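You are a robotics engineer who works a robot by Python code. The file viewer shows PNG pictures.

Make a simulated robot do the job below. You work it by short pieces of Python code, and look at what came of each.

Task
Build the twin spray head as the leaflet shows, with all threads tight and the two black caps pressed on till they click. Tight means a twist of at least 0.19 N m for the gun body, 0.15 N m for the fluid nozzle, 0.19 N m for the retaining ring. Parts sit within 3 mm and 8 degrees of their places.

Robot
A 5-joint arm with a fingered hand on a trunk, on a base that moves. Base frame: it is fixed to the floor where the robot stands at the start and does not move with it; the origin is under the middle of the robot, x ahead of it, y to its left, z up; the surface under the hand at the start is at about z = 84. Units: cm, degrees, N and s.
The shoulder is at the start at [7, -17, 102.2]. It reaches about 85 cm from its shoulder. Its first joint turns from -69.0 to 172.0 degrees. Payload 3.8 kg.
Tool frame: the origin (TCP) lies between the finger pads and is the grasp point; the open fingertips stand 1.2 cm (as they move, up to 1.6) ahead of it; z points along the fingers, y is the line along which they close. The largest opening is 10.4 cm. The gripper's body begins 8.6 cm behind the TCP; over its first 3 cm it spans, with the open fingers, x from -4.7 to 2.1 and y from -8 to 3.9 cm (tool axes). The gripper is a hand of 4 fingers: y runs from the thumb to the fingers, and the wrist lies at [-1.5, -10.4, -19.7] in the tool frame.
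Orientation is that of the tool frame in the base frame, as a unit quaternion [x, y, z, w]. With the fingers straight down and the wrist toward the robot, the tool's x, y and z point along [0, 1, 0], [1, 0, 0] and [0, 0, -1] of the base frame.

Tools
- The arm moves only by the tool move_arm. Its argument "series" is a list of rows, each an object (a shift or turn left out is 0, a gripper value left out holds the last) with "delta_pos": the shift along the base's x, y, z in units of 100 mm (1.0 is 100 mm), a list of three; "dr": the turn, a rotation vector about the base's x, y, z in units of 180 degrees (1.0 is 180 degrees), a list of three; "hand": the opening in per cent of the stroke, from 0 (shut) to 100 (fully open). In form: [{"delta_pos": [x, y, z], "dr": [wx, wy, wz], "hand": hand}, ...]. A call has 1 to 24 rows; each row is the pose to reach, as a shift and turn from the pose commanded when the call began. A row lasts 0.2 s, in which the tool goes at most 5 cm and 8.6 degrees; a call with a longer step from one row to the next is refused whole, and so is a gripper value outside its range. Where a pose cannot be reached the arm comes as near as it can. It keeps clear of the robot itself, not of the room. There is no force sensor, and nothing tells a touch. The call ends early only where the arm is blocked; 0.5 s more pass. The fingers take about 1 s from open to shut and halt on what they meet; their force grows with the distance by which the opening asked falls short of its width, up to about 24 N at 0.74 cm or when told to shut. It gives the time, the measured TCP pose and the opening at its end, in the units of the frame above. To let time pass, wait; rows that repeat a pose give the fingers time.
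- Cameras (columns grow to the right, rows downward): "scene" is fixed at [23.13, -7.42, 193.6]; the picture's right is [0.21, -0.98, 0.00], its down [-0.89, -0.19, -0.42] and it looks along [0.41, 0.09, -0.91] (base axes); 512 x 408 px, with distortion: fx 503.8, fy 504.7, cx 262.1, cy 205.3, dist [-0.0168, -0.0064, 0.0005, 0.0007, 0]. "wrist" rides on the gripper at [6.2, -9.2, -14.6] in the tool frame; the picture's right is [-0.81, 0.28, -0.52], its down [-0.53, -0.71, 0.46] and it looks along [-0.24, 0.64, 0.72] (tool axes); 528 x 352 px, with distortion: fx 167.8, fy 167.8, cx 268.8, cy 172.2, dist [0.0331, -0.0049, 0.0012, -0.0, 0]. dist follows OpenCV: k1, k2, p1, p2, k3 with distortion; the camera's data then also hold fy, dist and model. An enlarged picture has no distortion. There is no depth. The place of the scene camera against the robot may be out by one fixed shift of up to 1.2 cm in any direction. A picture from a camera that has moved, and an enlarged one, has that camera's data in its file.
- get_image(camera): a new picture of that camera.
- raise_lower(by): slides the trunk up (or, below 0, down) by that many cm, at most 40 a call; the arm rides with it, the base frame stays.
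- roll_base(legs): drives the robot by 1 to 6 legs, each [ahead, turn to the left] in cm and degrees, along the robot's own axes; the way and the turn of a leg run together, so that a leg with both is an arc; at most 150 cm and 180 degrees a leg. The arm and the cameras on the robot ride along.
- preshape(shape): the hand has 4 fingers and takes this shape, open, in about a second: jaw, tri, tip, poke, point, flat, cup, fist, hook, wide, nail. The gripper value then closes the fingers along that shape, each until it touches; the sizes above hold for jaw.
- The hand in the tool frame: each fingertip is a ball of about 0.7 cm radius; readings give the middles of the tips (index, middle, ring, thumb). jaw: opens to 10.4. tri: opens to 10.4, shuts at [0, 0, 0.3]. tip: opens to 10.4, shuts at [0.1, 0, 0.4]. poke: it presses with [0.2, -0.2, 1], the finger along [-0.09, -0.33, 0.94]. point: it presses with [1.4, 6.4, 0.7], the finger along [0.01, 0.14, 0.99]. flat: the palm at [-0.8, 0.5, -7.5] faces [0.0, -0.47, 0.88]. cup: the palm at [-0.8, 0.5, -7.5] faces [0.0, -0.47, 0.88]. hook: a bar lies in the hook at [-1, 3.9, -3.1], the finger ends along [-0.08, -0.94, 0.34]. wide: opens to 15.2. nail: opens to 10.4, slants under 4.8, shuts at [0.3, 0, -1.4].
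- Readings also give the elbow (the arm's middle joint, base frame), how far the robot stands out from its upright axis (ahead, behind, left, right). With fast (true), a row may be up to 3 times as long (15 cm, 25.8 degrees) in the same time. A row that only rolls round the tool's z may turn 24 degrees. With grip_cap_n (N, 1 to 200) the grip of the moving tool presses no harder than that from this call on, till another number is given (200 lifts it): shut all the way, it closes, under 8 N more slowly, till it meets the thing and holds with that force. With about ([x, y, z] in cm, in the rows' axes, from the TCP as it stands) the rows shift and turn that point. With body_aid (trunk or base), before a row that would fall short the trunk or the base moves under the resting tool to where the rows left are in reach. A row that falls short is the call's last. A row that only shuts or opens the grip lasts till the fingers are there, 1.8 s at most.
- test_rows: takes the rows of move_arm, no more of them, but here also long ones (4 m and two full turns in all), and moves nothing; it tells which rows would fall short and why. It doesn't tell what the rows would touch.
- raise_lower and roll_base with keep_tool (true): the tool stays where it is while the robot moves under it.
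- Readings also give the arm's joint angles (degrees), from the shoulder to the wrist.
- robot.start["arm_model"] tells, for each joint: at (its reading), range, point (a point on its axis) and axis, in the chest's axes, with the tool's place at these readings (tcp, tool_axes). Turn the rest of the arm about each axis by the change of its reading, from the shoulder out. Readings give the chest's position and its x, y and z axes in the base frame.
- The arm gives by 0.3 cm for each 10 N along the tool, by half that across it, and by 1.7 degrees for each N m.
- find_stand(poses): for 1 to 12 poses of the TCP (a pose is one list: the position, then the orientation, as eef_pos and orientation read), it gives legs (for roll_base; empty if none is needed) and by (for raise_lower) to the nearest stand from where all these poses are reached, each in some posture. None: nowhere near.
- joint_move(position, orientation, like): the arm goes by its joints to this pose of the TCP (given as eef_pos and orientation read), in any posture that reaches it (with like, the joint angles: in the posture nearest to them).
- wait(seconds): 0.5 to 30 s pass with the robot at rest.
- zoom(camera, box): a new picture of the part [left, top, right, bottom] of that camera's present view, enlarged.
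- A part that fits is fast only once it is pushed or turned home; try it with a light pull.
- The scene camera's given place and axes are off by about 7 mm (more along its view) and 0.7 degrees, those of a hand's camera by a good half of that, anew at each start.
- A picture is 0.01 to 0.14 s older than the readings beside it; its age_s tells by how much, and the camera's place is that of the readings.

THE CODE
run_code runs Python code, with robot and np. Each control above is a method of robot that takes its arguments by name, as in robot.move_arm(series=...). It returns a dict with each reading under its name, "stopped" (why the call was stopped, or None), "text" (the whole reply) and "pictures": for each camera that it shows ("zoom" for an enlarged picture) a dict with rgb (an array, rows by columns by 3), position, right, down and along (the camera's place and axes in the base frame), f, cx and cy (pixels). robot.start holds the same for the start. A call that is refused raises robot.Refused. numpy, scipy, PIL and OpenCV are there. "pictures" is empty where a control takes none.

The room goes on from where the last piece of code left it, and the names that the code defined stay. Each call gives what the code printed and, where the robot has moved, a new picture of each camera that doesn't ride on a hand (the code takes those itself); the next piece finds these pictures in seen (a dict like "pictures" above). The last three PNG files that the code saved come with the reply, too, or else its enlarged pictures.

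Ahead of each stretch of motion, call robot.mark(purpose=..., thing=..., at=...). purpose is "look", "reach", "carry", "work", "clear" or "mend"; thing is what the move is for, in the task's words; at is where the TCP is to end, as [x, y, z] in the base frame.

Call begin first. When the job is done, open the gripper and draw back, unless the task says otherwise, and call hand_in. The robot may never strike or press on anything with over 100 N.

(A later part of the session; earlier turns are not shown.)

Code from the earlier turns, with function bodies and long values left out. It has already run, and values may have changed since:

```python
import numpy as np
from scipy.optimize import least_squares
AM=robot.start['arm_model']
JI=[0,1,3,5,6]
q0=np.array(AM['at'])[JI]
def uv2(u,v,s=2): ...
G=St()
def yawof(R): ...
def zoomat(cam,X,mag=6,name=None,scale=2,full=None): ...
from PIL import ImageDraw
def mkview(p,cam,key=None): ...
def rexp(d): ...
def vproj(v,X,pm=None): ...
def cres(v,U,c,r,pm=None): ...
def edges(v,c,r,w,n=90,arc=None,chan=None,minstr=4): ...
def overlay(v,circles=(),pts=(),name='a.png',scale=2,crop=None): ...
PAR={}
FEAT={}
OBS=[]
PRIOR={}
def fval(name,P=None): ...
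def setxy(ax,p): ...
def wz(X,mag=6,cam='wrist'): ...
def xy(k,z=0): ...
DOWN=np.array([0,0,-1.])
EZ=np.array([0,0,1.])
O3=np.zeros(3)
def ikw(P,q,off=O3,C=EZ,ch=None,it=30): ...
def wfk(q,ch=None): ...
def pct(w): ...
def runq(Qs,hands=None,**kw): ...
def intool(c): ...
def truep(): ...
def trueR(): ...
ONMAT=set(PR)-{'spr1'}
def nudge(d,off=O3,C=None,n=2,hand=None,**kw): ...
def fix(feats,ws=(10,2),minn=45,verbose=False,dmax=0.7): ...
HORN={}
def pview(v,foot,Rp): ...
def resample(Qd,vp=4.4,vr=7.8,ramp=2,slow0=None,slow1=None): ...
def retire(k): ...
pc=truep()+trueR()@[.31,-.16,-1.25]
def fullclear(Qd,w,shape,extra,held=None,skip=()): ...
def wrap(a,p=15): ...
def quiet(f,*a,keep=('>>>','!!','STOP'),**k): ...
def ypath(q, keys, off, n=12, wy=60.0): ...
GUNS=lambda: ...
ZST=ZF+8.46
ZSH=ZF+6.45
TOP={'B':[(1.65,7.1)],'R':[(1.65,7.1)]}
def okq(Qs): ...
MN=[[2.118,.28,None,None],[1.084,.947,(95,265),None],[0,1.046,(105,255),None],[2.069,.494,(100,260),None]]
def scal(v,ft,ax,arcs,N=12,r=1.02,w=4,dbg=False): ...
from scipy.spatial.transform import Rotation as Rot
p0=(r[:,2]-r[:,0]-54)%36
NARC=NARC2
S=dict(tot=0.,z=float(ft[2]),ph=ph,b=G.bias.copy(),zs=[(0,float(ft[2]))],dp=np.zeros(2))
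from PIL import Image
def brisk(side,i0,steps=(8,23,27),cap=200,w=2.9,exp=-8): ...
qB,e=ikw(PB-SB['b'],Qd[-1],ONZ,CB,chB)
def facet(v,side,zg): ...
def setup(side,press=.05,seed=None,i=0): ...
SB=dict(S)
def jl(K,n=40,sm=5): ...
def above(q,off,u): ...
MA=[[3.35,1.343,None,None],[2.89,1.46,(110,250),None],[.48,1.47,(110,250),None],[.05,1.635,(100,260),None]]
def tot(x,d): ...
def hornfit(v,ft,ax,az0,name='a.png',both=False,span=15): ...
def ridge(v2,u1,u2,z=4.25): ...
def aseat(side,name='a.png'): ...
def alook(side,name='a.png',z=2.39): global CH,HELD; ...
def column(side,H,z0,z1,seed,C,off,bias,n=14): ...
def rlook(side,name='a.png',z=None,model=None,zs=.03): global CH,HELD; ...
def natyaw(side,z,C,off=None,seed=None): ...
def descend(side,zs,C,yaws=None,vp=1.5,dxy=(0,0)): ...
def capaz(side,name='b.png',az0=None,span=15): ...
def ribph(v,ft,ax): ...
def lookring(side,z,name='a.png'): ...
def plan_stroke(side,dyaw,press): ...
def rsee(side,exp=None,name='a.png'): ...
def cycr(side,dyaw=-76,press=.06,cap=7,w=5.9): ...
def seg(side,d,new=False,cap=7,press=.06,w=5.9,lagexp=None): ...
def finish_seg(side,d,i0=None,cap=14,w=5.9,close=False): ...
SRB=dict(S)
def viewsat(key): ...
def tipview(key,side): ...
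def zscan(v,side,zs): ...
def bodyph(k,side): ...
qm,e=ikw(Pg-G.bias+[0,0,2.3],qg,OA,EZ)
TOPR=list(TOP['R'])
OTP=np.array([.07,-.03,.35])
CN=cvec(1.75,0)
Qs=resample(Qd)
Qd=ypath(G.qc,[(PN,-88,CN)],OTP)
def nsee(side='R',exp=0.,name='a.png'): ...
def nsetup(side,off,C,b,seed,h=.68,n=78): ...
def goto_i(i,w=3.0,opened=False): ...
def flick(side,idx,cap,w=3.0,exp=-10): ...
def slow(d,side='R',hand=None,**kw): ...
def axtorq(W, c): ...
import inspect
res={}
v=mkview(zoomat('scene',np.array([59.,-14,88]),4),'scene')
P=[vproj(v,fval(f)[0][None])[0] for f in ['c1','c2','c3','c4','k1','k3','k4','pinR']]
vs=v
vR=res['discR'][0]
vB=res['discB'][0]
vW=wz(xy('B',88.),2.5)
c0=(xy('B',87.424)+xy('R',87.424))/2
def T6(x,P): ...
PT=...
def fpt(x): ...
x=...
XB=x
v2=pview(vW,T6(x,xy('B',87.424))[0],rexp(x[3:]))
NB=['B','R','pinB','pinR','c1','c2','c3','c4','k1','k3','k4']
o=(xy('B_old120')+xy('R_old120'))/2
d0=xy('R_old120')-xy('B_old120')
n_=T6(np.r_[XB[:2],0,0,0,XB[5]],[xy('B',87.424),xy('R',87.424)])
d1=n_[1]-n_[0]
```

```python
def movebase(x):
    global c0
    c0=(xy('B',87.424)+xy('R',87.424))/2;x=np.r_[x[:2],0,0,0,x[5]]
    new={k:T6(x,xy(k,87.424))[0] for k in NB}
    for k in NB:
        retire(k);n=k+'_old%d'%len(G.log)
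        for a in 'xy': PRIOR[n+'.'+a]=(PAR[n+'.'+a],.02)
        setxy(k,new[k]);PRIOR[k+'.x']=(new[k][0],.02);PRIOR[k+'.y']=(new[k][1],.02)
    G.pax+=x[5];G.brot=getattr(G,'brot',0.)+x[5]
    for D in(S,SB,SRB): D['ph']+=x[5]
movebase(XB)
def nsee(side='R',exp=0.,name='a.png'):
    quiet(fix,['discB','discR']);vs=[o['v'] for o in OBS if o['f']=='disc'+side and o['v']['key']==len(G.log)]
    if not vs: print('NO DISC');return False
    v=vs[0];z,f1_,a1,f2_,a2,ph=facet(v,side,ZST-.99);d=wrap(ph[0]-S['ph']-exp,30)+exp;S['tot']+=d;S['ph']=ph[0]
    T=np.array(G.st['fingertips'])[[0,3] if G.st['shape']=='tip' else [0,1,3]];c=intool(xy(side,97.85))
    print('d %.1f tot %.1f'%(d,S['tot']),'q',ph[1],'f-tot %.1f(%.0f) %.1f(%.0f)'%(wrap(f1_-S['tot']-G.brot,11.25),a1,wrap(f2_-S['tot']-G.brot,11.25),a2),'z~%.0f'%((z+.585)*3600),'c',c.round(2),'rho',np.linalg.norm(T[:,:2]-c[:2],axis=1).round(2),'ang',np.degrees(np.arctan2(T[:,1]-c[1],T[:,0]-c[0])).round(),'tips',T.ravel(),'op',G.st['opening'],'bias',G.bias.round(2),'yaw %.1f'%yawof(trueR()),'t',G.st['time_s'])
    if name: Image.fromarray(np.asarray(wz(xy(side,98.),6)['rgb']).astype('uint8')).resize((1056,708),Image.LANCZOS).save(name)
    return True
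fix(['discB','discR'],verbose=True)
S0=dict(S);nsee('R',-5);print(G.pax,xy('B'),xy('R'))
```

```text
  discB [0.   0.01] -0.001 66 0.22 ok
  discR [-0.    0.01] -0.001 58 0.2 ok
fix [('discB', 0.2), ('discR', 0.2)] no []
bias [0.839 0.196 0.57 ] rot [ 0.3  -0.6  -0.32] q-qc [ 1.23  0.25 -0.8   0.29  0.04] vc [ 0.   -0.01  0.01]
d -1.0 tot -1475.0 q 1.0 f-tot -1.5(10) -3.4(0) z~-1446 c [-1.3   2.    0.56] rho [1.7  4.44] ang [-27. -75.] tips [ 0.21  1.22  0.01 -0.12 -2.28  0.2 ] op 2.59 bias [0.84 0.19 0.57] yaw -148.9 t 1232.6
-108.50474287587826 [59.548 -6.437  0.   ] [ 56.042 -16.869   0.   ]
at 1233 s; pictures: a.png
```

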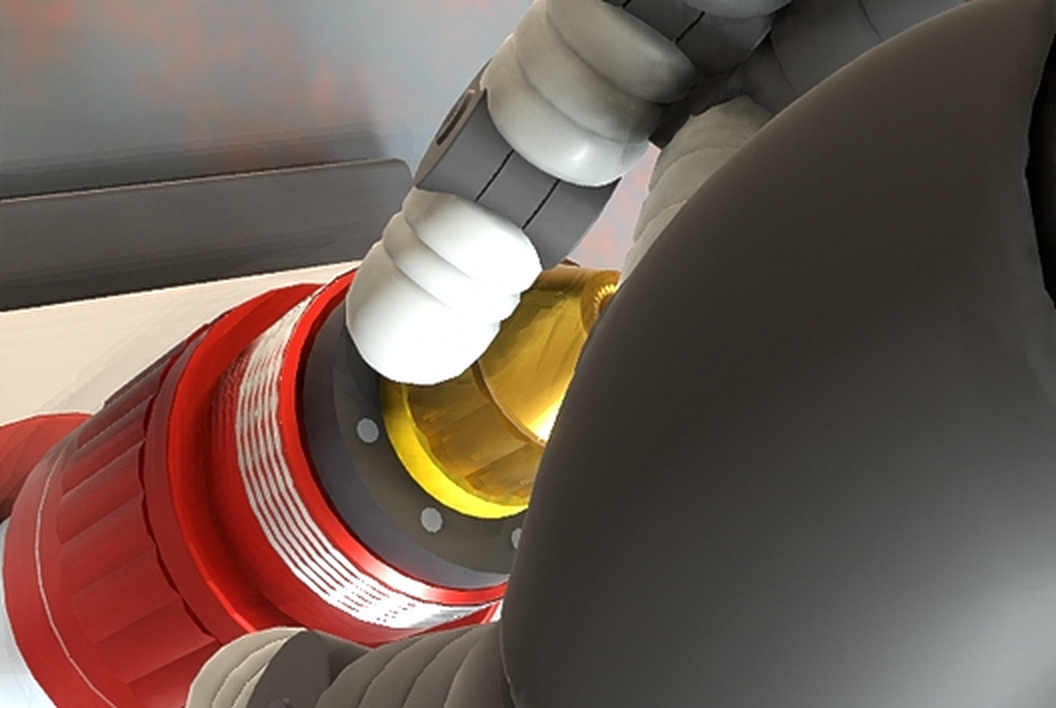

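```python
import inspect
print(len(G.log))
def row(i):
    l=G.log[i];T=np.array(l['fingertips']);R=Rot.from_quat(l['orientation']).as_matrix()
    return '%d t%.1f %s op%.2f yaw%.0f p%s I%s %sT%s'%(i,l['time_s'],l['shape'],l['opening'],yawof(R),np.array(l['eef_pos']).round(2).tolist(),T[0].tolist(),('M%s '%T[1].tolist()) if l['shape']!='tip' else '',T[3].tolist())
for i in range(len(G.log)-62,len(G.log)): print(row(i))
```

```text
464
402 t1049.8 tri op4.37 yaw-30 p[66.97, 26.14, 103.78] I[0.87, 2.92, 0.42] M[-0.89, 2.9, 0.43] T[0.04, -3.02, 0.37]
403 t1052.2 tri op5.81 yaw25 p[61.1, 39.91, 89.54] I[0.89, 3.67, 0.41] M[-0.94, 3.7, 0.43] T[0.03, -3.82, 0.32]
404 t1053.5 tri op5.81 yaw25 p[61.03, 39.86, 86.36] I[0.89, 3.67, 0.41] M[-0.94, 3.7, 0.43] T[0.03, -3.82, 0.32]
405 t1054.8 tri op3.94 yaw25 p[61.04, 39.86, 86.39] I[0.9, 2.77, 0.32] M[-0.91, 2.6, 0.41] T[-0.07, -2.89, 0.21]
406 t1058.4 tri op3.86 yaw-60 p[64.62, 22.84, 104.12] I[0.88, 2.61, 0.42] M[-0.91, 2.6, 0.41] T[-0.04, -2.97, 0.33]
407 t1060.5 tri op3.82 yaw-88 p[60.55, -6.77, 103.98] I[0.88, 2.61, 0.42] M[-0.82, 2.63, 0.4] T[-0.07, -2.86, 0.31]
408 t1062.0 tri op3.83 yaw-66 p[60.31, -6.65, 100.67] I[0.88, 2.61, 0.42] M[-0.82, 2.59, 0.45] T[0.09, -2.91, 0.28]
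409 t1063.0 tri op3.82 yaw-58 p[60.52, -6.78, 99.67] I[0.88, 2.61, 0.42] M[-0.82, 2.59, 0.45] T[0.08, -2.88, 0.27]
410 t1064.3 tri op3.82 yaw-57 p[60.69, -6.71, 97.65] I[0.88, 2.61, 0.42] M[-0.82, 2.59, 0.45] T[0.08, -2.88, 0.27]
411 t1065.5 tri op3.85 yaw-56 p[60.51, -6.8, 97.27] I[0.88, 2.61, 0.42] M[-0.91, 2.48, 0.46] T[0.08, -2.88, 0.27]
412 t1068.3 tri op3.85 yaw-132 p[60.7, -6.5, 97.01] I[0.88, 2.61, 0.42] M[-0.95, 2.62, 0.39] T[-0.15, -2.67, 0.33]
413 t1075.4 tri op3.68 yaw-132 p[60.65, -6.46, 97.21] I[0.88, 2.61, 0.42] M[-0.93, 2.45, 0.4] T[0.25, -2.67, 0.38]
414 t1076.0 tri op3.76 yaw-133 p[60.64, -6.44, 97.17] I[0.96, 2.59, 0.41] M[-0.81, 2.61, 0.44] T[0.04, -2.62, 0.25]
415 t1082.9 tri op3.81 yaw-133 p[60.43, -6.57, 97.13] I[0.91, 2.57, 0.37] M[-0.8, 2.48, 0.36] T[0.0, -2.75, 0.35]
416 t1089.7 tri op3.76 yaw-133 p[60.59, -6.54, 97.27] I[0.91, 2.57, 0.37] M[-0.8, 2.48, 0.36] T[0.0, -2.75, 0.35]
417 t1096.9 tri op3.97 yaw-132 p[60.46, -6.54, 97.03] I[0.96, 2.7, 0.41] M[-0.83, 2.51, 0.36] T[-0.12, -2.84, 0.27]
418 t1103.7 tri op3.71 yaw-132 p[60.51, -6.59, 97.01] I[0.89, 2.54, 0.39] M[-0.83, 2.51, 0.36] T[-0.12, -2.84, 0.27]
419 t1110.5 tri op3.74 yaw-132 p[60.58, -6.64, 96.92] I[0.92, 2.49, 0.32] M[-0.83, 2.51, 0.36] T[0.02, -2.89, 0.37]
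420 t1117.7 tri op3.75 yaw-132 p[60.57, -6.65, 96.89] I[0.88, 2.48, 0.57] M[-0.83, 2.51, 0.36] T[0.02, -2.89, 0.37]
421 t1124.7 tri op3.74 yaw-131 p[60.41, -6.58, 96.84] I[0.9, 2.45, 0.43] M[-0.83, 2.51, 0.36] T[0.02, -2.89, 0.37]
422 t1131.6 tri op3.79 yaw-131 p[60.55, -6.56, 96.88] I[0.89, 2.61, 0.36] M[-0.83, 2.51, 0.36] T[0.01, -2.78, 0.38]
423 t1138.8 tri op3.84 yaw-131 p[60.57, -6.57, 96.92] I[0.86, 2.46, 0.36] M[-0.83, 2.51, 0.36] T[-0.11, -2.88, 0.3]
424 t1146.0 tri op3.84 yaw-131 p[60.55, -6.58, 96.89] I[0.86, 2.46, 0.36] M[-0.83, 2.51, 0.36] T[-0.03, -2.83, 0.3]
425 t1152.8 tri op3.70 yaw-131 p[60.51, -6.62, 96.73] I[0.86, 2.46, 0.36] M[-0.83, 2.51, 0.36] T[-0.13, -2.81, 0.32]
426 t1159.7 tri op3.85 yaw-131 p[60.55, -6.65, 96.76] I[0.86, 2.61, 0.42] M[-0.83, 2.51, 0.36] T[0.0, -2.83, 0.37]
427 t1165.8 tri op3.74 yaw-93 p[60.7, -6.8, 96.74] I[0.91, 2.45, 0.39] M[-0.78, 2.49, 0.4] T[-0.03, -2.93, 0.34]
428 t1167.6 tri op3.78 yaw-130 p[60.56, -6.46, 96.86] I[0.86, 2.57, 0.44] M[-0.96, 2.61, 0.46] T[-0.23, -2.86, 0.33]
429 t1168.9 tri op5.83 yaw-131 p[60.72, -6.61, 96.82] I[0.82, 3.69, 0.4] M[-0.92, 3.62, 0.39] T[0.03, -3.68, 0.38]
430 t1172.9 tri op3.64 yaw-90 p[60.69, -6.67, 96.78] I[0.96, 2.4, 0.42] M[-0.83, 2.35, 0.45] T[-0.26, -2.77, 0.33]
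431 t1173.8 tri op3.64 yaw-95 p[60.51, -6.77, 96.81] I[0.89, 2.38, 0.35] M[-0.87, 2.39, 0.29] T[-0.23, -2.74, 0.29]
432 t1175.5 tri op5.81 yaw-96 p[60.6, -6.69, 96.78] I[0.93, 3.58, 0.38] M[-0.87, 3.63, 0.38] T[-0.05, -3.76, 0.37]
433 t1177.6 tri op3.48 yaw-112 p[60.74, -6.79, 96.75] I[0.93, 2.33, 0.27] M[-0.94, 2.38, 0.33] T[-0.46, -2.74, 0.18]
434 t1179.1 tri op5.85 yaw-113 p[60.68, -6.78, 96.76] I[0.94, 3.7, 0.41] M[-0.96, 3.55, 0.43] T[-0.14, -3.78, 0.34]
435 t1181.2 tri op4.35 yaw-72 p[62.53, -8.29, 103.55] I[0.9, 2.89, 0.35] M[-0.87, 2.8, 0.37] T[0.01, -2.77, 0.31]
436 t1182.3 tri op4.44 yaw-80 p[58.27, -17.09, 103.8] I[0.9, 2.89, 0.35] M[-0.9, 2.88, 0.41] T[0.0, -3.05, 0.27]
437 t1183.5 tri op4.44 yaw-67 p[58.13, -17.35, 99.15] I[0.9, 2.89, 0.35] M[-0.9, 2.88, 0.41] T[0.0, -3.05, 0.27]
438 t1185.4 tri op2.17 yaw-67 p[58.16, -17.32, 99.18] I[0.91, 1.64, 0.46] M[-0.8, 1.8, 0.4] T[-0.03, -2.1, 0.3]
439 t1189.6 tri op2.16 yaw12 p[60.25, 16.48, 87.57] I[0.91, 1.64, 0.46] M[-0.78, 1.73, 0.41] T[-0.03, -2.1, 0.3]
440 t1190.4 tri op2.16 yaw12 p[60.08, 16.43, 87.17] I[0.91, 1.64, 0.46] M[-0.78, 1.73, 0.41] T[-0.03, -2.1, 0.3]
441 t1193.3 tri op4.38 yaw11 p[60.12, 16.38, 91.66] I[0.93, 2.91, 0.4] M[-0.77, 2.93, 0.44] T[-0.01, -3.1, 0.31]
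442 t1194.2 tip op9.56 yaw11 p[60.12, 16.39, 91.66] I[0.12, 5.72, 0.24] T[0.0, -5.9, 0.16]
443 t1199.0 tip op3.24 yaw-87 p[57.99, -17.47, 101.47] I[0.18, 2.2, 0.38] T[-0.04, -2.38, 0.31]
444 t1200.2 tip op3.24 yaw-89 p[57.97, -17.31, 98.24] I[0.18, 2.2, 0.38] T[-0.04, -2.38, 0.31]
445 t1201.9 tip op1.53 yaw-89 p[58.01, -17.32, 98.24] I[0.06, 1.02, 0.25] T[-0.04, -1.27, 0.21]
446 t1203.8 tip op3.01 yaw-72 p[57.98, -17.28, 98.19] I[0.01, 2.18, 0.41] T[0.1, -2.39, 0.32]
447 t1206.4 tip op3.26 yaw-149 p[57.95, -17.09, 98.42] I[0.04, 2.72, 0.46] T[0.02, -2.38, 0.25]
448 t1208.9 tip op3.15 yaw-88 p[58.0, -17.42, 98.23] I[0.05, 2.26, 0.4] T[0.05, -2.25, 0.25]
449 t1210.4 tip op1.48 yaw-88 p[58.14, -17.34, 98.24] I[0.15, 0.96, 0.26] T[0.04, -1.31, 0.12]
450 t1211.9 tip op2.36 yaw-89 p[57.97, -17.28, 98.21] I[0.0, 1.91, 0.32] T[0.03, -2.1, 0.26]
451 t1213.2 tip op1.67 yaw-89 p[58.2, -17.38, 98.17] I[0.1, 1.22, 0.28] T[-0.11, -1.59, 0.2]
452 t1214.3 tip op1.82 yaw-104 p[58.32, -17.39, 98.11] I[0.1, 1.22, 0.28] T[0.33, -1.47, 0.19]
453 t1215.8 tip op3.23 yaw-105 p[57.79, -17.25, 98.29] I[-0.01, 2.23, 0.39] T[-0.02, -2.22, 0.21]
454 t1217.1 tip op3.08 yaw-123 p[57.8, -17.26, 98.14] I[-0.01, 2.23, 0.39] T[-0.01, -2.33, 0.25]
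455 t1219.4 tip op2.93 yaw-75 p[58.48, -17.82, 98.36] I[0.04, 2.24, 0.32] T[0.7, -1.74, 0.14]
456 t1221.5 tip op2.46 yaw-89 p[57.91, -17.48, 98.14] I[0.05, 2.05, 0.36] T[-0.1, -2.11, 0.27]
457 t1222.4 tip op2.15 yaw-89 p[57.86, -17.34, 98.22] I[0.13, 1.41, 0.28] T[0.04, -1.73, 0.29]
458 t1223.5 tip op1.63 yaw-105 p[58.09, -17.43, 98.26] I[0.04, 1.19, 0.3] T[0.26, -1.5, 0.29]
459 t1224.9 tip op2.82 yaw-105 p[57.96, -17.37, 98.05] I[0.05, 1.99, 0.35] T[0.1, -2.08, 0.32]
460 t1226.2 tip op2.06 yaw-105 p[57.88, -17.3, 98.17] I[0.26, 1.36, 0.25] T[0.08, -1.51, 0.18]
461 t1227.3 tip op1.88 yaw-123 p[57.87, -17.42, 98.07] I[0.03, 1.4, 0.28] T[0.0, -1.64, 0.32]
462 t1230.2 tip op2.97 yaw-73 p[57.9, -17.42, 98.18] I[-0.03, 2.2, 0.39] T[0.04, -2.35, 0.33]
463 t1232.6 tip op2.59 yaw-149 p[58.4, -17.04, 98.33] I[0.21, 1.22, 0.01] T[-0.12, -2.28, 0.2]
at 1233 s; pictures: none, as the robot has not moved
```

```python
KV={}
for o in OBS:
    f=o['f']
    if f.startswith('discR@R_old464') or f.startswith('discB@B_old464'): KV[(o['v']['key'],f[4])]=o['v']
def nph(k,side):
    v=KV.get((k,side))
    if v is None: return ''
    try:
        ph=scal(v,xy(side+'_old464',97.19),EZ,NARC,w=4);return 'ph%.0f(%.1f)'%ph
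    except Exception as e: return 'E'
def row2(i):
    l=G.log[i];T=np.array(l['fingertips']);R=Rot.from_quat(l['orientation']).as_matrix();p=np.array(l['eef_pos'])
    side='R' if np.linalg.norm(p[:2]-xy('R_old464')[:2])<2 else 'B' if np.linalg.norm(p[:2]-xy('B_old464')[:2])<2 else None
    if side is None or p[2]>99: return None
    f=lambda t:'%.1f,%.2f'%(t[0],t[1])
    return '%d %s dt%.1f %s op%.2f y%.0f z%.2f I%s %sT%s %s'%(i,side,l['time_s']-G.log[i-1]['time_s'],l['shape'],l['opening'],yawof(R),p[2],f(T[0]),('M%s '%f(T[1])) if l['shape']!='tip' else '',f(T[3]),nph(i+1,side))
for i in list(range(250,388)):
    r=row2(i)
    if r: print(r)
```

```text
.31 M-0.9,2.13 T0.0,-2.27 ph9(0.6)
268 B dt4.0 tri op1.07 y-132 z98.23 I0.8,1.29 M-1.0,1.36 T-0.1,-1.46 ph29(1.0)
269 B dt3.9 tri op2.83 y-54 z98.34 I0.9,2.21 M-0.9,2.19 T0.0,-2.21 ph3(1.0)
270 B dt3.9 tri op1.32 y-134 z98.17 I0.9,1.19 M-0.9,1.32 T-0.1,-1.50 ph12(0.8)
271 B dt4.1 tri op2.83 y-54 z98.33 I1.0,2.19 M-0.9,2.24 T0.0,-2.32 ph17(1.0)
272 B dt3.9 tri op1.37 y-134 z98.09 I0.9,1.15 M-0.9,1.51 T0.0,-1.37 ph2(1.0)
273 B dt4.1 tri op2.81 y-54 z98.19 I0.8,2.19 M-0.8,2.09 T0.1,-2.34 ph4(0.9)
274 B dt4.0 tri op1.36 y-134 z98.19 I0.9,1.24 M-0.9,1.33 T0.0,-1.54 ph20(0.9)
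275 B dt3.9 tri op2.97 y-54 z98.27 I0.9,2.05 M-0.8,2.18 T-0.0,-2.33 ph20(0.8)
276 B dt4.1 tri op1.30 y-134 z98.11 I0.9,1.17 M-1.0,1.30 T-0.0,-1.50 ph9(1.0)
277 B dt3.9 tri op3.14 y-54 z98.23 I0.9,2.19 M-0.9,2.18 T-0.1,-2.21 ph7(0.5)
278 B dt2.2 tri op1.46 y-75 z98.05 I0.8,1.08 M-1.0,1.23 T-0.0,-1.44 ph26(1.0)
279 B dt1.1 tri op1.41 y-87 z98.05 I0.8,1.08 M-1.0,1.23 T-0.0,-1.44 ph4(1.0)
280 B dt1.2 tri op1.38 y-98 z98.03 I0.9,1.00 M-0.8,1.32 T-0.0,-1.44 ph6(0.8)
281 B dt0.9 tri op1.33 y-109 z98.01 I0.9,0.87 M-0.9,1.38 T0.0,-1.14 ph23(0.7)
282 B dt0.8 tri op0.67 y-120 z98.05 I0.9,0.68 M-0.8,1.10 T-0.2,-1.16 ph27(1.0)
283 B dt1.7 tri op2.94 y-120 z98.00 I0.9,2.21 M-0.8,2.21 T-0.2,-2.26 ph20(1.0)
284 B dt2.9 tri op2.93 y-54 z98.22 I0.8,2.07 M-0.8,2.21 T-0.2,-2.26 ph30(0.7)
285 B dt1.7 tri op1.24 y-68 z98.23 I0.9,1.11 M-0.9,1.39 T-0.1,-1.36 ph5(1.0)
286 B dt1.1 tri op0.99 y-80 z98.31 I0.8,0.78 M-0.8,1.21 T-0.1,-1.12 ph10(1.0)
287 B dt1.3 tri op2.84 y-80 z98.29 I0.9,2.07 M-0.9,2.21 T-0.1,-2.23 ph24(0.9)
288 B dt1.5 tri op0.90 y-80 z98.36 I0.9,0.70 M-0.9,0.94 T-0.1,-1.18 ph8(0.9)
289 B dt1.1 tri op0.63 y-92 z98.66 I0.9,0.34 M-0.9,1.57 T-0.1,-0.37 ph26(0.5)
290 B dt1.5 tri op3.26 y-92 z98.25 I0.9,2.21 M-0.9,2.26 T0.0,-2.31 ph13(1.0)
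291 B dt1.6 tri op3.10 y-66 z98.32 I0.9,2.21 M-0.9,2.26 T0.0,-2.31 ph14(1.0)
292 B dt1.5 tri op1.36 y-66 z98.28 I0.8,1.38 M-1.0,1.28 T0.0,-1.54 ph14(1.0)
293 B dt0.8 tri op1.06 y-74 z98.36 I0.9,1.05 M-0.8,1.00 T-0.1,-1.06 ph17(1.0)
294 B dt1.4 tri op2.92 y-74 z98.17 I0.9,2.14 M-0.9,2.12 T-0.1,-2.31 ph18(1.0)
295 B dt1.3 tri op1.64 y-74 z98.27 I0.8,1.23 M-0.9,1.39 T0.1,-1.09 ph17(1.0)
296 B dt2.4 tri op2.85 y-53 z97.89 I0.8,2.18 M-0.8,2.16 T0.0,-2.24 ph25(1.0)
297 B dt1.5 tri op1.14 y-52 z98.30 I0.8,0.65 M-1.0,1.49 T0.3,-0.85 ph17(0.5)
298 B dt1.6 tri op2.92 y-53 z98.02 I1.0,2.20 M-0.8,2.23 T0.0,-2.24 ph22(1.0)
299 B dt0.5 tri op2.95 y-57 z98.11 I1.0,2.20 M-0.8,2.23 T0.0,-2.24 ph23(1.0)
300 B dt2.9 tri op1.40 y-93 z98.49 I0.9,1.09 M-0.9,1.43 T0.1,-1.21 ph22(0.9)
301 B dt1.2 tri op3.16 y-93 z98.09 I0.8,2.22 M-0.8,2.20 T0.0,-2.15 ph15(1.0)
302 B dt1.4 tri op3.10 y-65 z98.07 I0.9,2.00 M-0.8,2.20 T0.0,-2.15 ph28(1.0)
303 B dt1.5 tri op1.32 y-65 z98.29 I0.8,1.08 M-0.8,1.22 T-0.1,-1.29 ph7(0.7)
304 B dt0.7 tri op1.06 y-71 z98.28 I0.8,1.04 M-0.9,1.16 T0.0,-1.20 ph25(0.2)
305 B dt0.9 tri op1.05 y-79 z98.13 I0.9,0.85 M-0.9,1.16 T-0.1,-1.11 ph16(0.2)
306 B dt0.7 tri op1.02 y-87 z98.16 I0.9,0.85 M-0.9,1.14 T-0.0,-1.27 ph14(1.0)
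307 B dt0.9 tri op0.84 y-95 z98.13 I0.9,1.05 M-0.8,0.87 T-0.2,-1.33 ph8(1.0)
308 B dt0.5 tri op0.91 y-95 z98.13 I0.9,0.98 M-0.8,0.87 T-0.2,-1.33 ph8(1.0)
309 B dt0.5 tri op0.91 y-95 z98.13 I0.9,0.98 M-0.8,0.87 T-0.2,-1.33 ph20(1.0)
310 B dt1.3 tri op3.01 y-95 z98.04 I0.9,2.23 M-0.9,2.12 T-0.1,-2.24 ph0(0.8)
320 R dt1.3 tri op1.35 y-68 z98.88 I0.8,1.15 M-1.0,1.31 T0.0,-1.59 ph3(0.9)
321 R dt1.4 tri op2.88 y-68 z98.91 I0.8,2.16 M-0.9,2.21 T-0.0,-2.23 
322 R dt1.5 tri op2.88 y-73 z98.56 I0.8,2.16 M-0.9,2.21 T-0.0,-2.23 ph10(1.0)
323 R dt3.9 tri op1.25 y-149 z98.59 I0.9,1.22 M-0.9,1.27 T-0.1,-1.49 ph10(0.9)
324 R dt3.9 tri op2.90 y-73 z98.68 I0.9,2.11 M-0.9,2.16 T0.0,-2.32 ph3(1.0)
325 R dt3.3 tri op1.27 y-148 z98.50 I0.7,1.25 M-0.9,1.30 T-0.0,-1.49 ph15(1.0)
326 R dt3.9 tri op2.99 y-72 z98.52 I0.8,2.17 M-0.9,2.15 T-0.1,-2.20 ph28(1.0)
327 R dt3.6 tri op1.32 y-136 z98.50 I0.9,1.23 M-0.9,1.22 T-0.1,-1.35 ph0(1.0)
328 R dt3.7 tri op2.95 y-72 z98.62 I0.9,2.15 M-0.8,2.17 T-0.0,-2.22 ph28(1.0)
329 R dt3.7 tri op1.06 y-147 z98.39 I0.8,0.93 M-1.0,1.34 T-0.0,-1.28 ph15(1.0)
330 R dt3.9 tri op3.03 y-71 z98.48 I0.9,2.22 M-0.8,2.23 T-0.0,-2.24 ph0(nan)
331 R dt3.3 tri op1.28 y-133 z98.47 I0.9,1.20 M-0.8,1.32 T0.0,-1.44 ph25(0.9)
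332 R dt3.3 tri op2.88 y-71 z98.38 I0.9,2.25 M-0.9,2.22 T-0.0,-2.12 ph20(1.0)
333 R dt3.9 tri op1.44 y-148 z98.52 I0.9,1.29 M-0.8,1.48 T-0.1,-1.52 ph24(0.9)
334 R dt3.7 tri op2.99 y-72 z98.76 I0.9,2.10 M-0.9,2.11 T0.0,-2.20 ph25(1.0)
335 R dt3.1 tri op1.47 y-134 z98.61 I1.0,1.04 M-0.9,1.29 T-0.1,-1.62 ph24(0.8)
336 R dt3.5 tri op3.15 y-72 z98.78 I0.9,2.14 M-0.9,2.19 T-0.0,-2.24 ph15(1.0)
337 R dt3.5 tri op1.55 y-148 z98.46 I0.9,1.29 M-0.9,1.31 T-0.0,-1.40 ph25(1.0)
338 R dt3.9 tri op3.12 y-72 z98.54 I0.9,2.16 M-0.8,2.28 T-0.1,-2.15 ph28(1.0)
339 R dt3.9 tri op1.30 y-148 z98.29 I0.9,1.21 M-0.9,1.34 T-0.1,-1.56 ph24(1.0)
340 R dt3.7 tri op2.97 y-72 z98.48 I1.0,2.17 M-0.9,2.22 T-0.0,-2.21 ph0(nan)
341 R dt3.3 tri op1.23 y-148 z98.31 I0.9,1.10 M-0.9,1.37 T-0.1,-1.42 ph29(0.9)
342 R dt3.7 tri op3.04 y-71 z98.36 I0.9,2.20 M-0.8,2.23 T-0.1,-2.25 ph2(1.0)
343 R dt3.9 tri op0.97 y-148 z98.21 I0.9,1.21 M-0.9,1.32 T-0.1,-1.48 ph16(1.0)
344 R dt3.8 tri op2.74 y-71 z98.46 I0.8,2.24 M-0.9,2.25 T0.0,-2.27 ph19(0.6)
345 R dt3.3 tri op1.18 y-147 z98.32 I0.8,1.20 M-0.9,1.28 T0.1,-1.47 ph17(1.0)
346 R dt3.8 tri op2.97 y-71 z98.29 I0.9,2.19 M-0.9,2.18 T0.0,-2.21 ph28(1.0)
347 R dt3.9 tri op1.53 y-147 z98.18 I0.8,1.24 M-0.9,1.29 T-0.0,-1.52 ph24(0.5)
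348 R dt3.7 tri op3.05 y-71 z98.44 I0.9,2.05 M-0.7,2.23 T-0.0,-2.21 ph27(1.0)
349 R dt3.9 tri op1.45 y-147 z98.21 I0.9,1.24 M-0.9,1.45 T-0.1,-1.50 ph19(1.0)
350 R dt3.8 tri op2.86 y-71 z98.12 I0.9,2.14 M-0.9,2.20 T0.0,-2.27 ph13(1.0)
351 R dt3.7 tri op1.04 y-148 z98.14 I0.9,1.30 M-0.9,1.43 T-0.0,-1.53 ph11(0.8)
352 R dt3.7 tri op2.71 y-71 z98.39 I0.9,2.14 M-0.9,2.20 T0.1,-2.29 ph5(0.9)
353 R dt3.3 tri op1.20 y-147 z98.15 I0.9,1.20 M-0.9,1.43 T-0.1,-1.44 ph29(0.7)
354 R dt3.9 tri op2.71 y-71 z98.30 I0.9,2.11 M-0.8,2.27 T0.0,-2.29 ph30(1.0)
355 R dt3.4 tri op1.31 y-148 z98.02 I0.9,1.37 M-0.9,1.37 T-0.1,-1.44 ph17(0.9)
356 R dt3.9 tri op2.93 y-71 z98.32 I0.9,2.11 M-0.8,2.20 T-0.0,-2.17 ph21(0.9)
357 R dt3.5 tri op1.24 y-147 z98.19 I0.9,1.24 M-0.9,1.32 T-0.1,-1.51 ph8(0.8)
358 R dt4.0 tri op2.94 y-71 z98.18 I0.9,2.09 M-0.9,2.20 T0.1,-2.19 ph8(1.0)
359 R dt3.9 tri op1.34 y-148 z98.03 I0.8,1.22 M-0.9,1.34 T-0.2,-1.46 ph28(0.9)
360 R dt3.7 tri op2.96 y-71 z98.19 I0.9,2.15 M-0.8,2.06 T-0.0,-2.28 ph27(0.9)
361 R dt3.3 tri op1.37 y-129 z98.13 I0.9,1.08 M-0.9,1.21 T0.0,-1.61 ph1(1.0)
362 R dt3.5 tri op3.07 y-71 z98.30 I0.9,2.14 M-0.9,2.18 T-0.1,-2.14 ph24(0.6)
363 R dt2.7 tri op0.70 y-142 z98.28 I0.9,0.98 M-0.9,0.61 T0.7,0.66 ph14(0.9)
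365 R dt2.8 tri op3.06 y-90 z98.24 I0.9,2.23 M-0.9,2.14 T-0.1,-2.25 ph1(1.0)
366 R dt1.5 tri op1.44 y-90 z98.25 I0.8,1.11 M-1.0,1.45 T0.1,-1.51 ph0(1.0)
367 R dt0.7 tri op1.31 y-96 z98.22 I0.9,1.06 M-0.9,1.26 T-0.1,-1.65 ph29(0.8)
368 R dt0.7 tri op1.14 y-102 z98.22 I0.9,0.85 M-1.0,1.07 T0.1,-1.19 ph10(0.4)
369 R dt1.3 tri op2.77 y-102 z98.21 I0.9,2.10 M-0.9,2.10 T-0.0,-2.37 ph27(0.8)
370 R dt1.9 tri op2.63 y-71 z98.21 I0.9,2.01 M-0.9,2.02 T0.0,-2.17 ph1(1.0)
371 R dt2.1 tri op1.68 y-129 z98.52 I1.1,1.59 M-0.9,1.70 T-0.2,-0.77 ph29(0.5)
372 R dt0.8 tri op2.94 y-129 z98.17 I0.9,2.20 M-0.9,2.16 T0.0,-2.41 ph4(0.8)
373 R dt1.6 tri op2.82 y-99 z98.21 I0.9,2.20 M-0.9,2.16 T0.0,-2.28 
374 R dt1.9 tri op2.53 y-126 z98.01 I0.9,2.13 M-0.9,2.16 T0.0,-2.32 ph2(1.0)
377 B dt1.6 tri op2.71 y-52 z98.19 I0.9,2.13 M-0.9,2.16 T0.0,-2.32 ph27(0.6)
378 B dt3.0 tri op3.09 y-126 z97.91 I0.9,2.31 M-0.9,2.16 T-0.0,-2.40 ph14(1.0)
379 B dt2.8 tri op2.93 y-60 z98.15 I0.8,2.13 M-0.9,2.16 T0.0,-2.29 
380 B dt2.4 tri op3.15 y-115 z98.17 I0.9,3.05 M-0.9,2.16 T0.0,-2.29 ph26(0.9)
381 B dt2.2 tri op3.08 y-61 z98.13 I0.9,2.23 M-0.9,2.16 T0.1,-2.15 
382 B dt3.3 tri op2.91 y-115 z98.03 I0.9,2.09 M-0.9,2.16 T-0.1,-2.31 ph24(1.0)
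at 1233 s; pictures: none, as the robot has not moved
```

```python
qcur=G.qc.copy();pc,Rc=wfk(qcur);Cc=Rc.T@DOWN
seed0=G.twf[0].copy()
nsetup('R',OTP,CN,np.array([.05,.0,.28]),seed0)
qA,_=ikw(pc+[1.1,-.35,.5],qcur,O3,Cc);qB,_=ikw(pc+[1.2,-.45,3.0],qA,O3,Cc)
q0=G.twf[4];p0,R0_=wfk(q0);qU,_=ikw(p0+[0,0,3.0],q0,O3,R0_.T@DOWN)
qm=G.twf[40];pm_,Rm_=wfk(qm)
mid=[]
for s,i in zip(np.linspace(0,1,10)[1:],np.linspace(76,4,10)[1:]):
    qi=G.twf[int(round(i))];pi_,Ri_=wfk(qi);w_=min(1,s*1.5)
    mid.append(ikw((1-w_)*(pc+[1.2,-.45,3.0])+w_*(pi_+[0,0,3.0]),qi,O3,Ri_.T@DOWN)[0])
Qd=jl([qcur,qA,qB]+mid,sm=1.5);Qs=resample(Qd,slow0=(1.2,.9))
for q in Qs: p_,R_=wfk(q);print(p_.round(2),round(yawof(R_)))
print(okq(Qs)['text'][:200]);print(fullclear(Qd[len(Qd)//4:],3.0,'tip',GUNS()))
```

```text
Traceback (most recent call last):
  File "code372", line 1, in <module>
    qcur=G.qc.copy();pc,Rc=wfk(qcur);Cc=Rc.T@DOWN
                           ~~~^^^^^^
  File "code28", line 17, in wfk
    cp,cR=ch or chest();p,R=fk(q);return cp+cR@p,cR@R
                            ~~^^^
  File "code7", line 18, in fk
    pts.append(R@PT[i]+t)
               ~^~~~~~
ValueError: setting an array element with a sequence. The requested array has an inhomogeneous shape after 1 dimensions. The detected shape was (3,) + inhomogeneous part.
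at 1233 s; pictures: none, as the robot has not moved
```

```python
import linecache
PT=np.array(AM['point'])[JI];S0=PT[1].copy()
import types,dis,ast
def gnames(co):
    s={i.argval for i in dis.get_instructions(co) if i.opname=='LOAD_GLOBAL'}
    for k in co.co_consts:
        if isinstance(k,types.CodeType): s|=gnames(k)
    return s
USED={}
for k_,f_ in list(globals().items()):
    if isinstance(f_,types.FunctionType) and f_.__code__.co_filename.startswith('code'):
        for n_ in gnames(f_.__code__): USED.setdefault(n_,[]).append(k_)
data=sorted(n_ for n_ in USED if n_ in globals() and not callable(globals()[n_]) and not isinstance(globals()[n_],types.ModuleType))
print(data)
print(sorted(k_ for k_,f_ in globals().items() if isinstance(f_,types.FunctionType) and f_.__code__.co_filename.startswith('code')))
asg=set()
for i_ in range(361,374):
    try: tr=ast.parse(''.join(linecache.getlines('code%d'%i_)))
    except Exception: continue
    for st_ in tr.body:
        if isinstance(st_,ast.FunctionDef): asg.add(st_.name);continue
        for nd in ast.walk(st_):
            if isinstance(nd,ast.Name) and isinstance(nd.ctx,ast.Store): asg.add(nd.id)
print({n_:USED[n_] for n_ in asg if n_ in USED})
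print(q0,np.array(AM['at'])[JI],wfk(G.q)[0],G.p)
```

```text
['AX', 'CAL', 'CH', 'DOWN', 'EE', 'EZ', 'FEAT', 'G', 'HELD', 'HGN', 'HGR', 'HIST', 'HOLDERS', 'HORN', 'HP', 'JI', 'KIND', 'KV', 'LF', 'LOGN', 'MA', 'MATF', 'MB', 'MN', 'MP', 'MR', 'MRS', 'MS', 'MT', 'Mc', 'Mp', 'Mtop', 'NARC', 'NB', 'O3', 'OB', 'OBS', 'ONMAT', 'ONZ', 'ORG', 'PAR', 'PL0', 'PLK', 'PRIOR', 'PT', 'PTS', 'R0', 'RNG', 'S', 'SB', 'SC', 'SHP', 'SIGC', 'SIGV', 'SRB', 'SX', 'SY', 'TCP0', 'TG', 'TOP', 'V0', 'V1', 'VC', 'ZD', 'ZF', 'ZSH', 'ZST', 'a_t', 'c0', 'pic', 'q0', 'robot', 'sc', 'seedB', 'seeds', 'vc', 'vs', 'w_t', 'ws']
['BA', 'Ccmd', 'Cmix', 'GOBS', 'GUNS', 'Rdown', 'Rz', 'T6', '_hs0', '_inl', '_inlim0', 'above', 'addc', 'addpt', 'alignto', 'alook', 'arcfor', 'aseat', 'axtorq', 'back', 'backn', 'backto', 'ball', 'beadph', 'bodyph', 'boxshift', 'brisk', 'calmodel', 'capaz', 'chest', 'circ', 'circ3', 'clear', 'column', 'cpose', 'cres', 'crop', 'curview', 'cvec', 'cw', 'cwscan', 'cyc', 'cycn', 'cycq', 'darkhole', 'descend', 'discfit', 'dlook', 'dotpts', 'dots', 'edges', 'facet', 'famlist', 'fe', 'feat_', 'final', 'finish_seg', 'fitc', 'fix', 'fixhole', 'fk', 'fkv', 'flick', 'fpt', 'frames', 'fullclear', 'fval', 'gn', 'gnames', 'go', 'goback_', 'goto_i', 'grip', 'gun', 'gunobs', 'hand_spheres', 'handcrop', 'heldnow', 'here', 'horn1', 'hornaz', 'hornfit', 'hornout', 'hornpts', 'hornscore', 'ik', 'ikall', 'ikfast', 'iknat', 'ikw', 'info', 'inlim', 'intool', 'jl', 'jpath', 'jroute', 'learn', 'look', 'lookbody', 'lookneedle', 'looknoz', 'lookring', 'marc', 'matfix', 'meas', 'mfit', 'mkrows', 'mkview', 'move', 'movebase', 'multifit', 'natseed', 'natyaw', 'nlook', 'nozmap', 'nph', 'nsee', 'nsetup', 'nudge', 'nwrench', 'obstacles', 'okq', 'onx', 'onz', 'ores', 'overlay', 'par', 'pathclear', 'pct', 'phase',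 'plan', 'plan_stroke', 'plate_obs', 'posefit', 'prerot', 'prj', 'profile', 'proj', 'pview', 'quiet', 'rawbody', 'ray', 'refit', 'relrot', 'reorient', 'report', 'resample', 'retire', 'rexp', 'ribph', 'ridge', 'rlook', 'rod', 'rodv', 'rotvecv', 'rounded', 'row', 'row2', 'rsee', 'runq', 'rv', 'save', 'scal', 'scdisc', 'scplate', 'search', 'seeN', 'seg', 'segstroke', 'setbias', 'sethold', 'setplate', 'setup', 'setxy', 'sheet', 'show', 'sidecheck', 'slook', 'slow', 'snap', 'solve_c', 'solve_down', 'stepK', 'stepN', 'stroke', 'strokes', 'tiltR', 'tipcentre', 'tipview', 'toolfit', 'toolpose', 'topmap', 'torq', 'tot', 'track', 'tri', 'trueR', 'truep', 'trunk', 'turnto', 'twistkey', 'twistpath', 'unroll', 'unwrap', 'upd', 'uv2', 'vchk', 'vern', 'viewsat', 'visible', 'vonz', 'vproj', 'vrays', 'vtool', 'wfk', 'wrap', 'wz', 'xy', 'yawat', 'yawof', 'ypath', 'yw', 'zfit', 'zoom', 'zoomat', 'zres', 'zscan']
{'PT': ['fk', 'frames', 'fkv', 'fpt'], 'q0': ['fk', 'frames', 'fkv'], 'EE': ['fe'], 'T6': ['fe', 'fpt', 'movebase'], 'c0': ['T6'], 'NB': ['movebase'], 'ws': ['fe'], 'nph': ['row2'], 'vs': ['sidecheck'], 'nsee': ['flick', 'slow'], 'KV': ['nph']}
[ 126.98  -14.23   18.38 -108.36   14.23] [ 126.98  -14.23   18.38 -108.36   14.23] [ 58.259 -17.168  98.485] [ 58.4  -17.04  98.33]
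at 1233 s; pictures: none, as the robot has not moved
```

```python
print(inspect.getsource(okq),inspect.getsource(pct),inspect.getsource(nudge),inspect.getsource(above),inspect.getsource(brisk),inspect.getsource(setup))
def plan_free():
    qcur=G.qc.copy();pc,Rc=wfk(qcur);Cc=Rc.T@DOWN
    nsetup('R',OTP,CN,np.array([.05,.0,.28]),G.twf[0].copy())
    qA,_=ikw(pc+[1.1,-.35,.5],qcur,O3,Cc);qB,_=ikw(pc+[1.2,-.45,3.0],qA,O3,Cc)
    mid=[]
    for s,i in zip(np.linspace(0,1,10)[1:],np.linspace(76,4,10)[1:]):
        qi=G.twf[int(round(i))];pi_,Ri_=wfk(qi);w_=min(1,s*1.5)
        mid.append(ikw((1-w_)*(pc+[1.2,-.45,3.0])+w_*(pi_+[0,0,3.0]),qi,O3,Ri_.T@DOWN)[0])
    Qd=jl([qcur,qA,qB]+mid,sm=1.5);Qs=resample(Qd,slow0=(1.2,.9))
    for q in Qs: p_,R_=wfk(q);print(p_.round(2),round(yawof(R_)))
    print(okq(Qs)['text'][:200]);print(fullclear(Qd[len(Qd)//4:],3.0,'tip',GUNS()));return Qs
Qs=plan_free()
```

```text
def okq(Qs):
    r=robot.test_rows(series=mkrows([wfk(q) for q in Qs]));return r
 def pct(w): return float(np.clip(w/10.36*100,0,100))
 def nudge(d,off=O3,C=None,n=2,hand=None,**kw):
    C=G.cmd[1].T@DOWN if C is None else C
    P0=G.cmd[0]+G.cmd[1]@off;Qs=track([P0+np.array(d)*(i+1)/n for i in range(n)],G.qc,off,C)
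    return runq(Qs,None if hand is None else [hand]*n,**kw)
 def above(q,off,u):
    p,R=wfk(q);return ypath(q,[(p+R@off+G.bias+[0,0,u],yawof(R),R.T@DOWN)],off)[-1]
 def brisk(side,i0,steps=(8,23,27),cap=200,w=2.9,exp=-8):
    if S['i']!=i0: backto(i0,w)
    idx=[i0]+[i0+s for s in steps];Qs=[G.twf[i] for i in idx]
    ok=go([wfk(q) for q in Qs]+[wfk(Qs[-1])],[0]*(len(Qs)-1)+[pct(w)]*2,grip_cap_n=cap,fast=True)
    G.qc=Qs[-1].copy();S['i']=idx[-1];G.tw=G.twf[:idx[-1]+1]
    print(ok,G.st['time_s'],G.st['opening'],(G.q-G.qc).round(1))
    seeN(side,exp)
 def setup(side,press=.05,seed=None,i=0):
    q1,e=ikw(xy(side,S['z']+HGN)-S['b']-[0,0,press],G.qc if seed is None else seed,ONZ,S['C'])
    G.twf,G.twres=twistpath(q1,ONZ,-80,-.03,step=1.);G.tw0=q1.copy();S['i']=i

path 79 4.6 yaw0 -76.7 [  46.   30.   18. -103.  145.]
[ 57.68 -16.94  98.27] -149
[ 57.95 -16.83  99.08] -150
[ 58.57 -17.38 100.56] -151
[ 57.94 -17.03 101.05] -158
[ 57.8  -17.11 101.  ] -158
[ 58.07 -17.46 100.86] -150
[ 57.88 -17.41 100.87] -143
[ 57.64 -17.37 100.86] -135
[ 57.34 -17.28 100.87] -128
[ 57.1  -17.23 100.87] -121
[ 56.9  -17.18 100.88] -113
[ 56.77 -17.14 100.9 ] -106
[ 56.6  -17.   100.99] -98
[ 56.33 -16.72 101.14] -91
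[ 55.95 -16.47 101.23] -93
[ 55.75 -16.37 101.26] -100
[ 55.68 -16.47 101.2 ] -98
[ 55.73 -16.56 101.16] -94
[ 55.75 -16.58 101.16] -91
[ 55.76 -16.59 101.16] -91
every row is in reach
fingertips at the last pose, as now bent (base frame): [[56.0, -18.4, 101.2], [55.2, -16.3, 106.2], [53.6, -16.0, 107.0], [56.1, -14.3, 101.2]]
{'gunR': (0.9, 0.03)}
at 1233 s; pictures: scene
```

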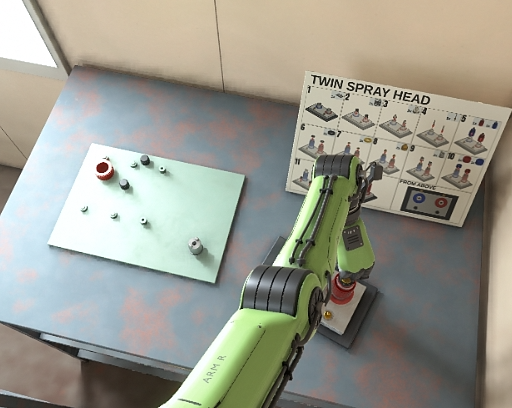

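```python
def plan_free():
    qcur=G.qc.copy();pc,Rc=wfk(qcur);Cc=Rc.T@DOWN;y=yawof(Rc);P=pc+Rc@OTP+G.bias
    pe,Re=wfk(G.twf[4]);Pe=pe+Re@OTP+G.bias+[0,0,3]
    Qd=ypath(qcur,[(P+[1.1,-.35,.5],y,Cc),(P+[1.1,-.4,2.9],y,Cc),(Pe,yawof(Re),Re.T@DOWN)],OTP)
    Qs=resample(Qd,slow0=(1.2,.9))
    for q in Qs: p_,R_=wfk(q);print(p_.round(2),round(yawof(R_)),(R_.T@DOWN).round(3))
    print(okq(Qs)['text'][:30]);print(fullclear(Qd[len(Qd)//4:],3.0,'tip',GUNS()));return Qs
Qs=plan_free();print(wfk(G.qc)[0])
```

```text
[ 57.97 -17.26  98.06] -149 [0.    0.018 1.   ]
[ 58.62 -17.48  98.56] -149 [-0.002  0.034  0.999]
[ 58.68 -17.52 100.2 ] -148 [0.001 0.015 1.   ]
[ 58.37 -17.46 100.73] -141 [0.001 0.013 1.   ]
[ 58.07 -17.41 100.8 ] -133 [0.001 0.022 1.   ]
[ 57.75 -17.33 100.84] -126 [0.002 0.031 1.   ]
[ 57.45 -17.28 100.85] -118 [0.001 0.037 0.999]
[ 57.14 -17.21 100.87] -111 [0.    0.04  0.999]
[ 56.83 -17.13 100.89] -103 [-0.001  0.038  0.999]
[ 56.54 -17.07 100.9 ] -96 [-0.001  0.033  0.999]
[ 56.24 -17.   100.92] -88 [0.    0.023 1.   ]
[ 56.05 -16.95 100.93] -84 [0.002 0.015 1.   ]
[ 55.96 -16.92 100.94] -81 [0.004 0.01  1.   ]
[ 55.93 -16.91 100.94] -81 [0.004 0.009 1.   ]
every row is in reach
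fingerti
{'gunR': (0.16, 0.0)}
[ 57.593 -17.138  97.892]
at 1233 s; pictures: scene
```

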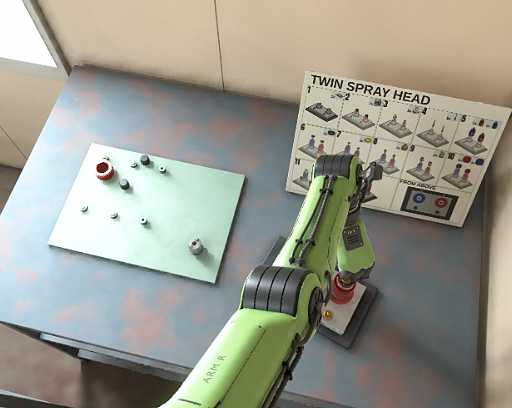

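```python
robot.mark(purpose='mend',thing='fluid nozzle',at=[56.0,-16.9,101.2])
print(runq(Qs,[pct(3.0)]*len(Qs)));S['i']=4
fix(['discB','discR'],verbose=True);nsee('R',0);print(G.cp,G.head,G.st['chest position'])
```

```text
True
  discB [-0.11 -0.2 ] -0.135 12 0.43 NO
  discR [-0.11  0.14] -0.144 8 0.15 NO
fix [] no ['discB', 'discR']
bias [ 0.275 -0.1    0.273] rot [ 0.05  0.2  -0.55] q-qc [ 0.89  0.03 -0.62 -0.49 -0.21] vc [0. 0. 0.]
NO DISC
[  1.142  16.618 148.32 ] 19.55535072427853 [1.11, 16.57, 148.22]
at 1236 s; pictures: scene, 2795_zoom.png, 2796_zoom.png, 2797_zoom.png
```

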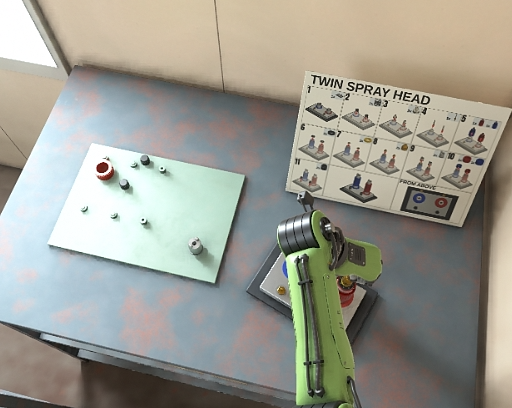

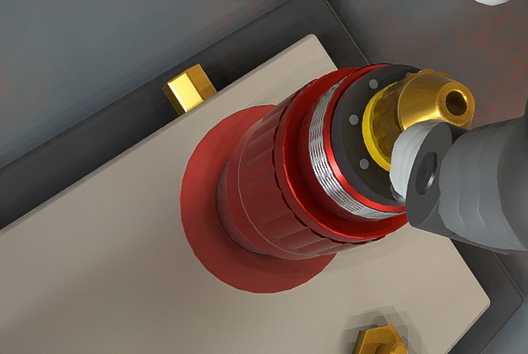

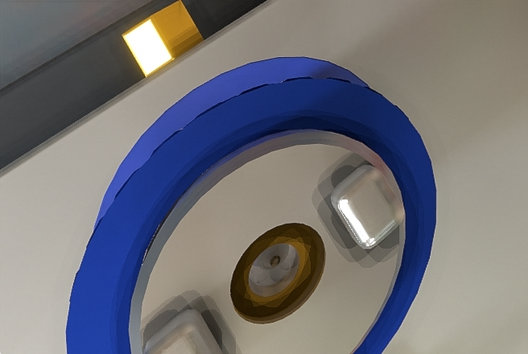

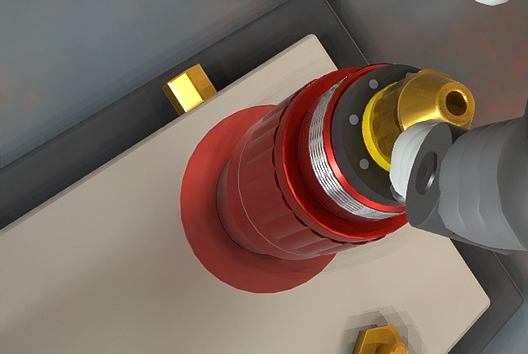

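```python
def showbase():
    G.vs_=mkview(zoomat('scene',np.array([56.,-11,87]),3.5),'scene');G.vw_=wz((xy('R',87.4)*2+xy('pinR',87.4))/3,2.5)
    for v_,nm in[(G.vs_,'a.png'),(G.vw_,'b.png')]:
        P_=[vproj(v_,fval(f_)[0][None])[0] for f_ in ['c1','c2','c3','c4','k1','k3','k4','pinR','pinB']]
        im=overlay(v_,[fval('discR'),fval('discB')],[],name=None);d=ImageDraw.Draw(im)
        for u in P_: u=(u+.5)*2;d.ellipse([u[0]-4,u[1]-4,u[0]+4,u[1]+4],outline=(255,0,255),width=2)
        im.save(nm)
showbase()
```

```text
at 1236 s; pictures: a.png, b.png
```

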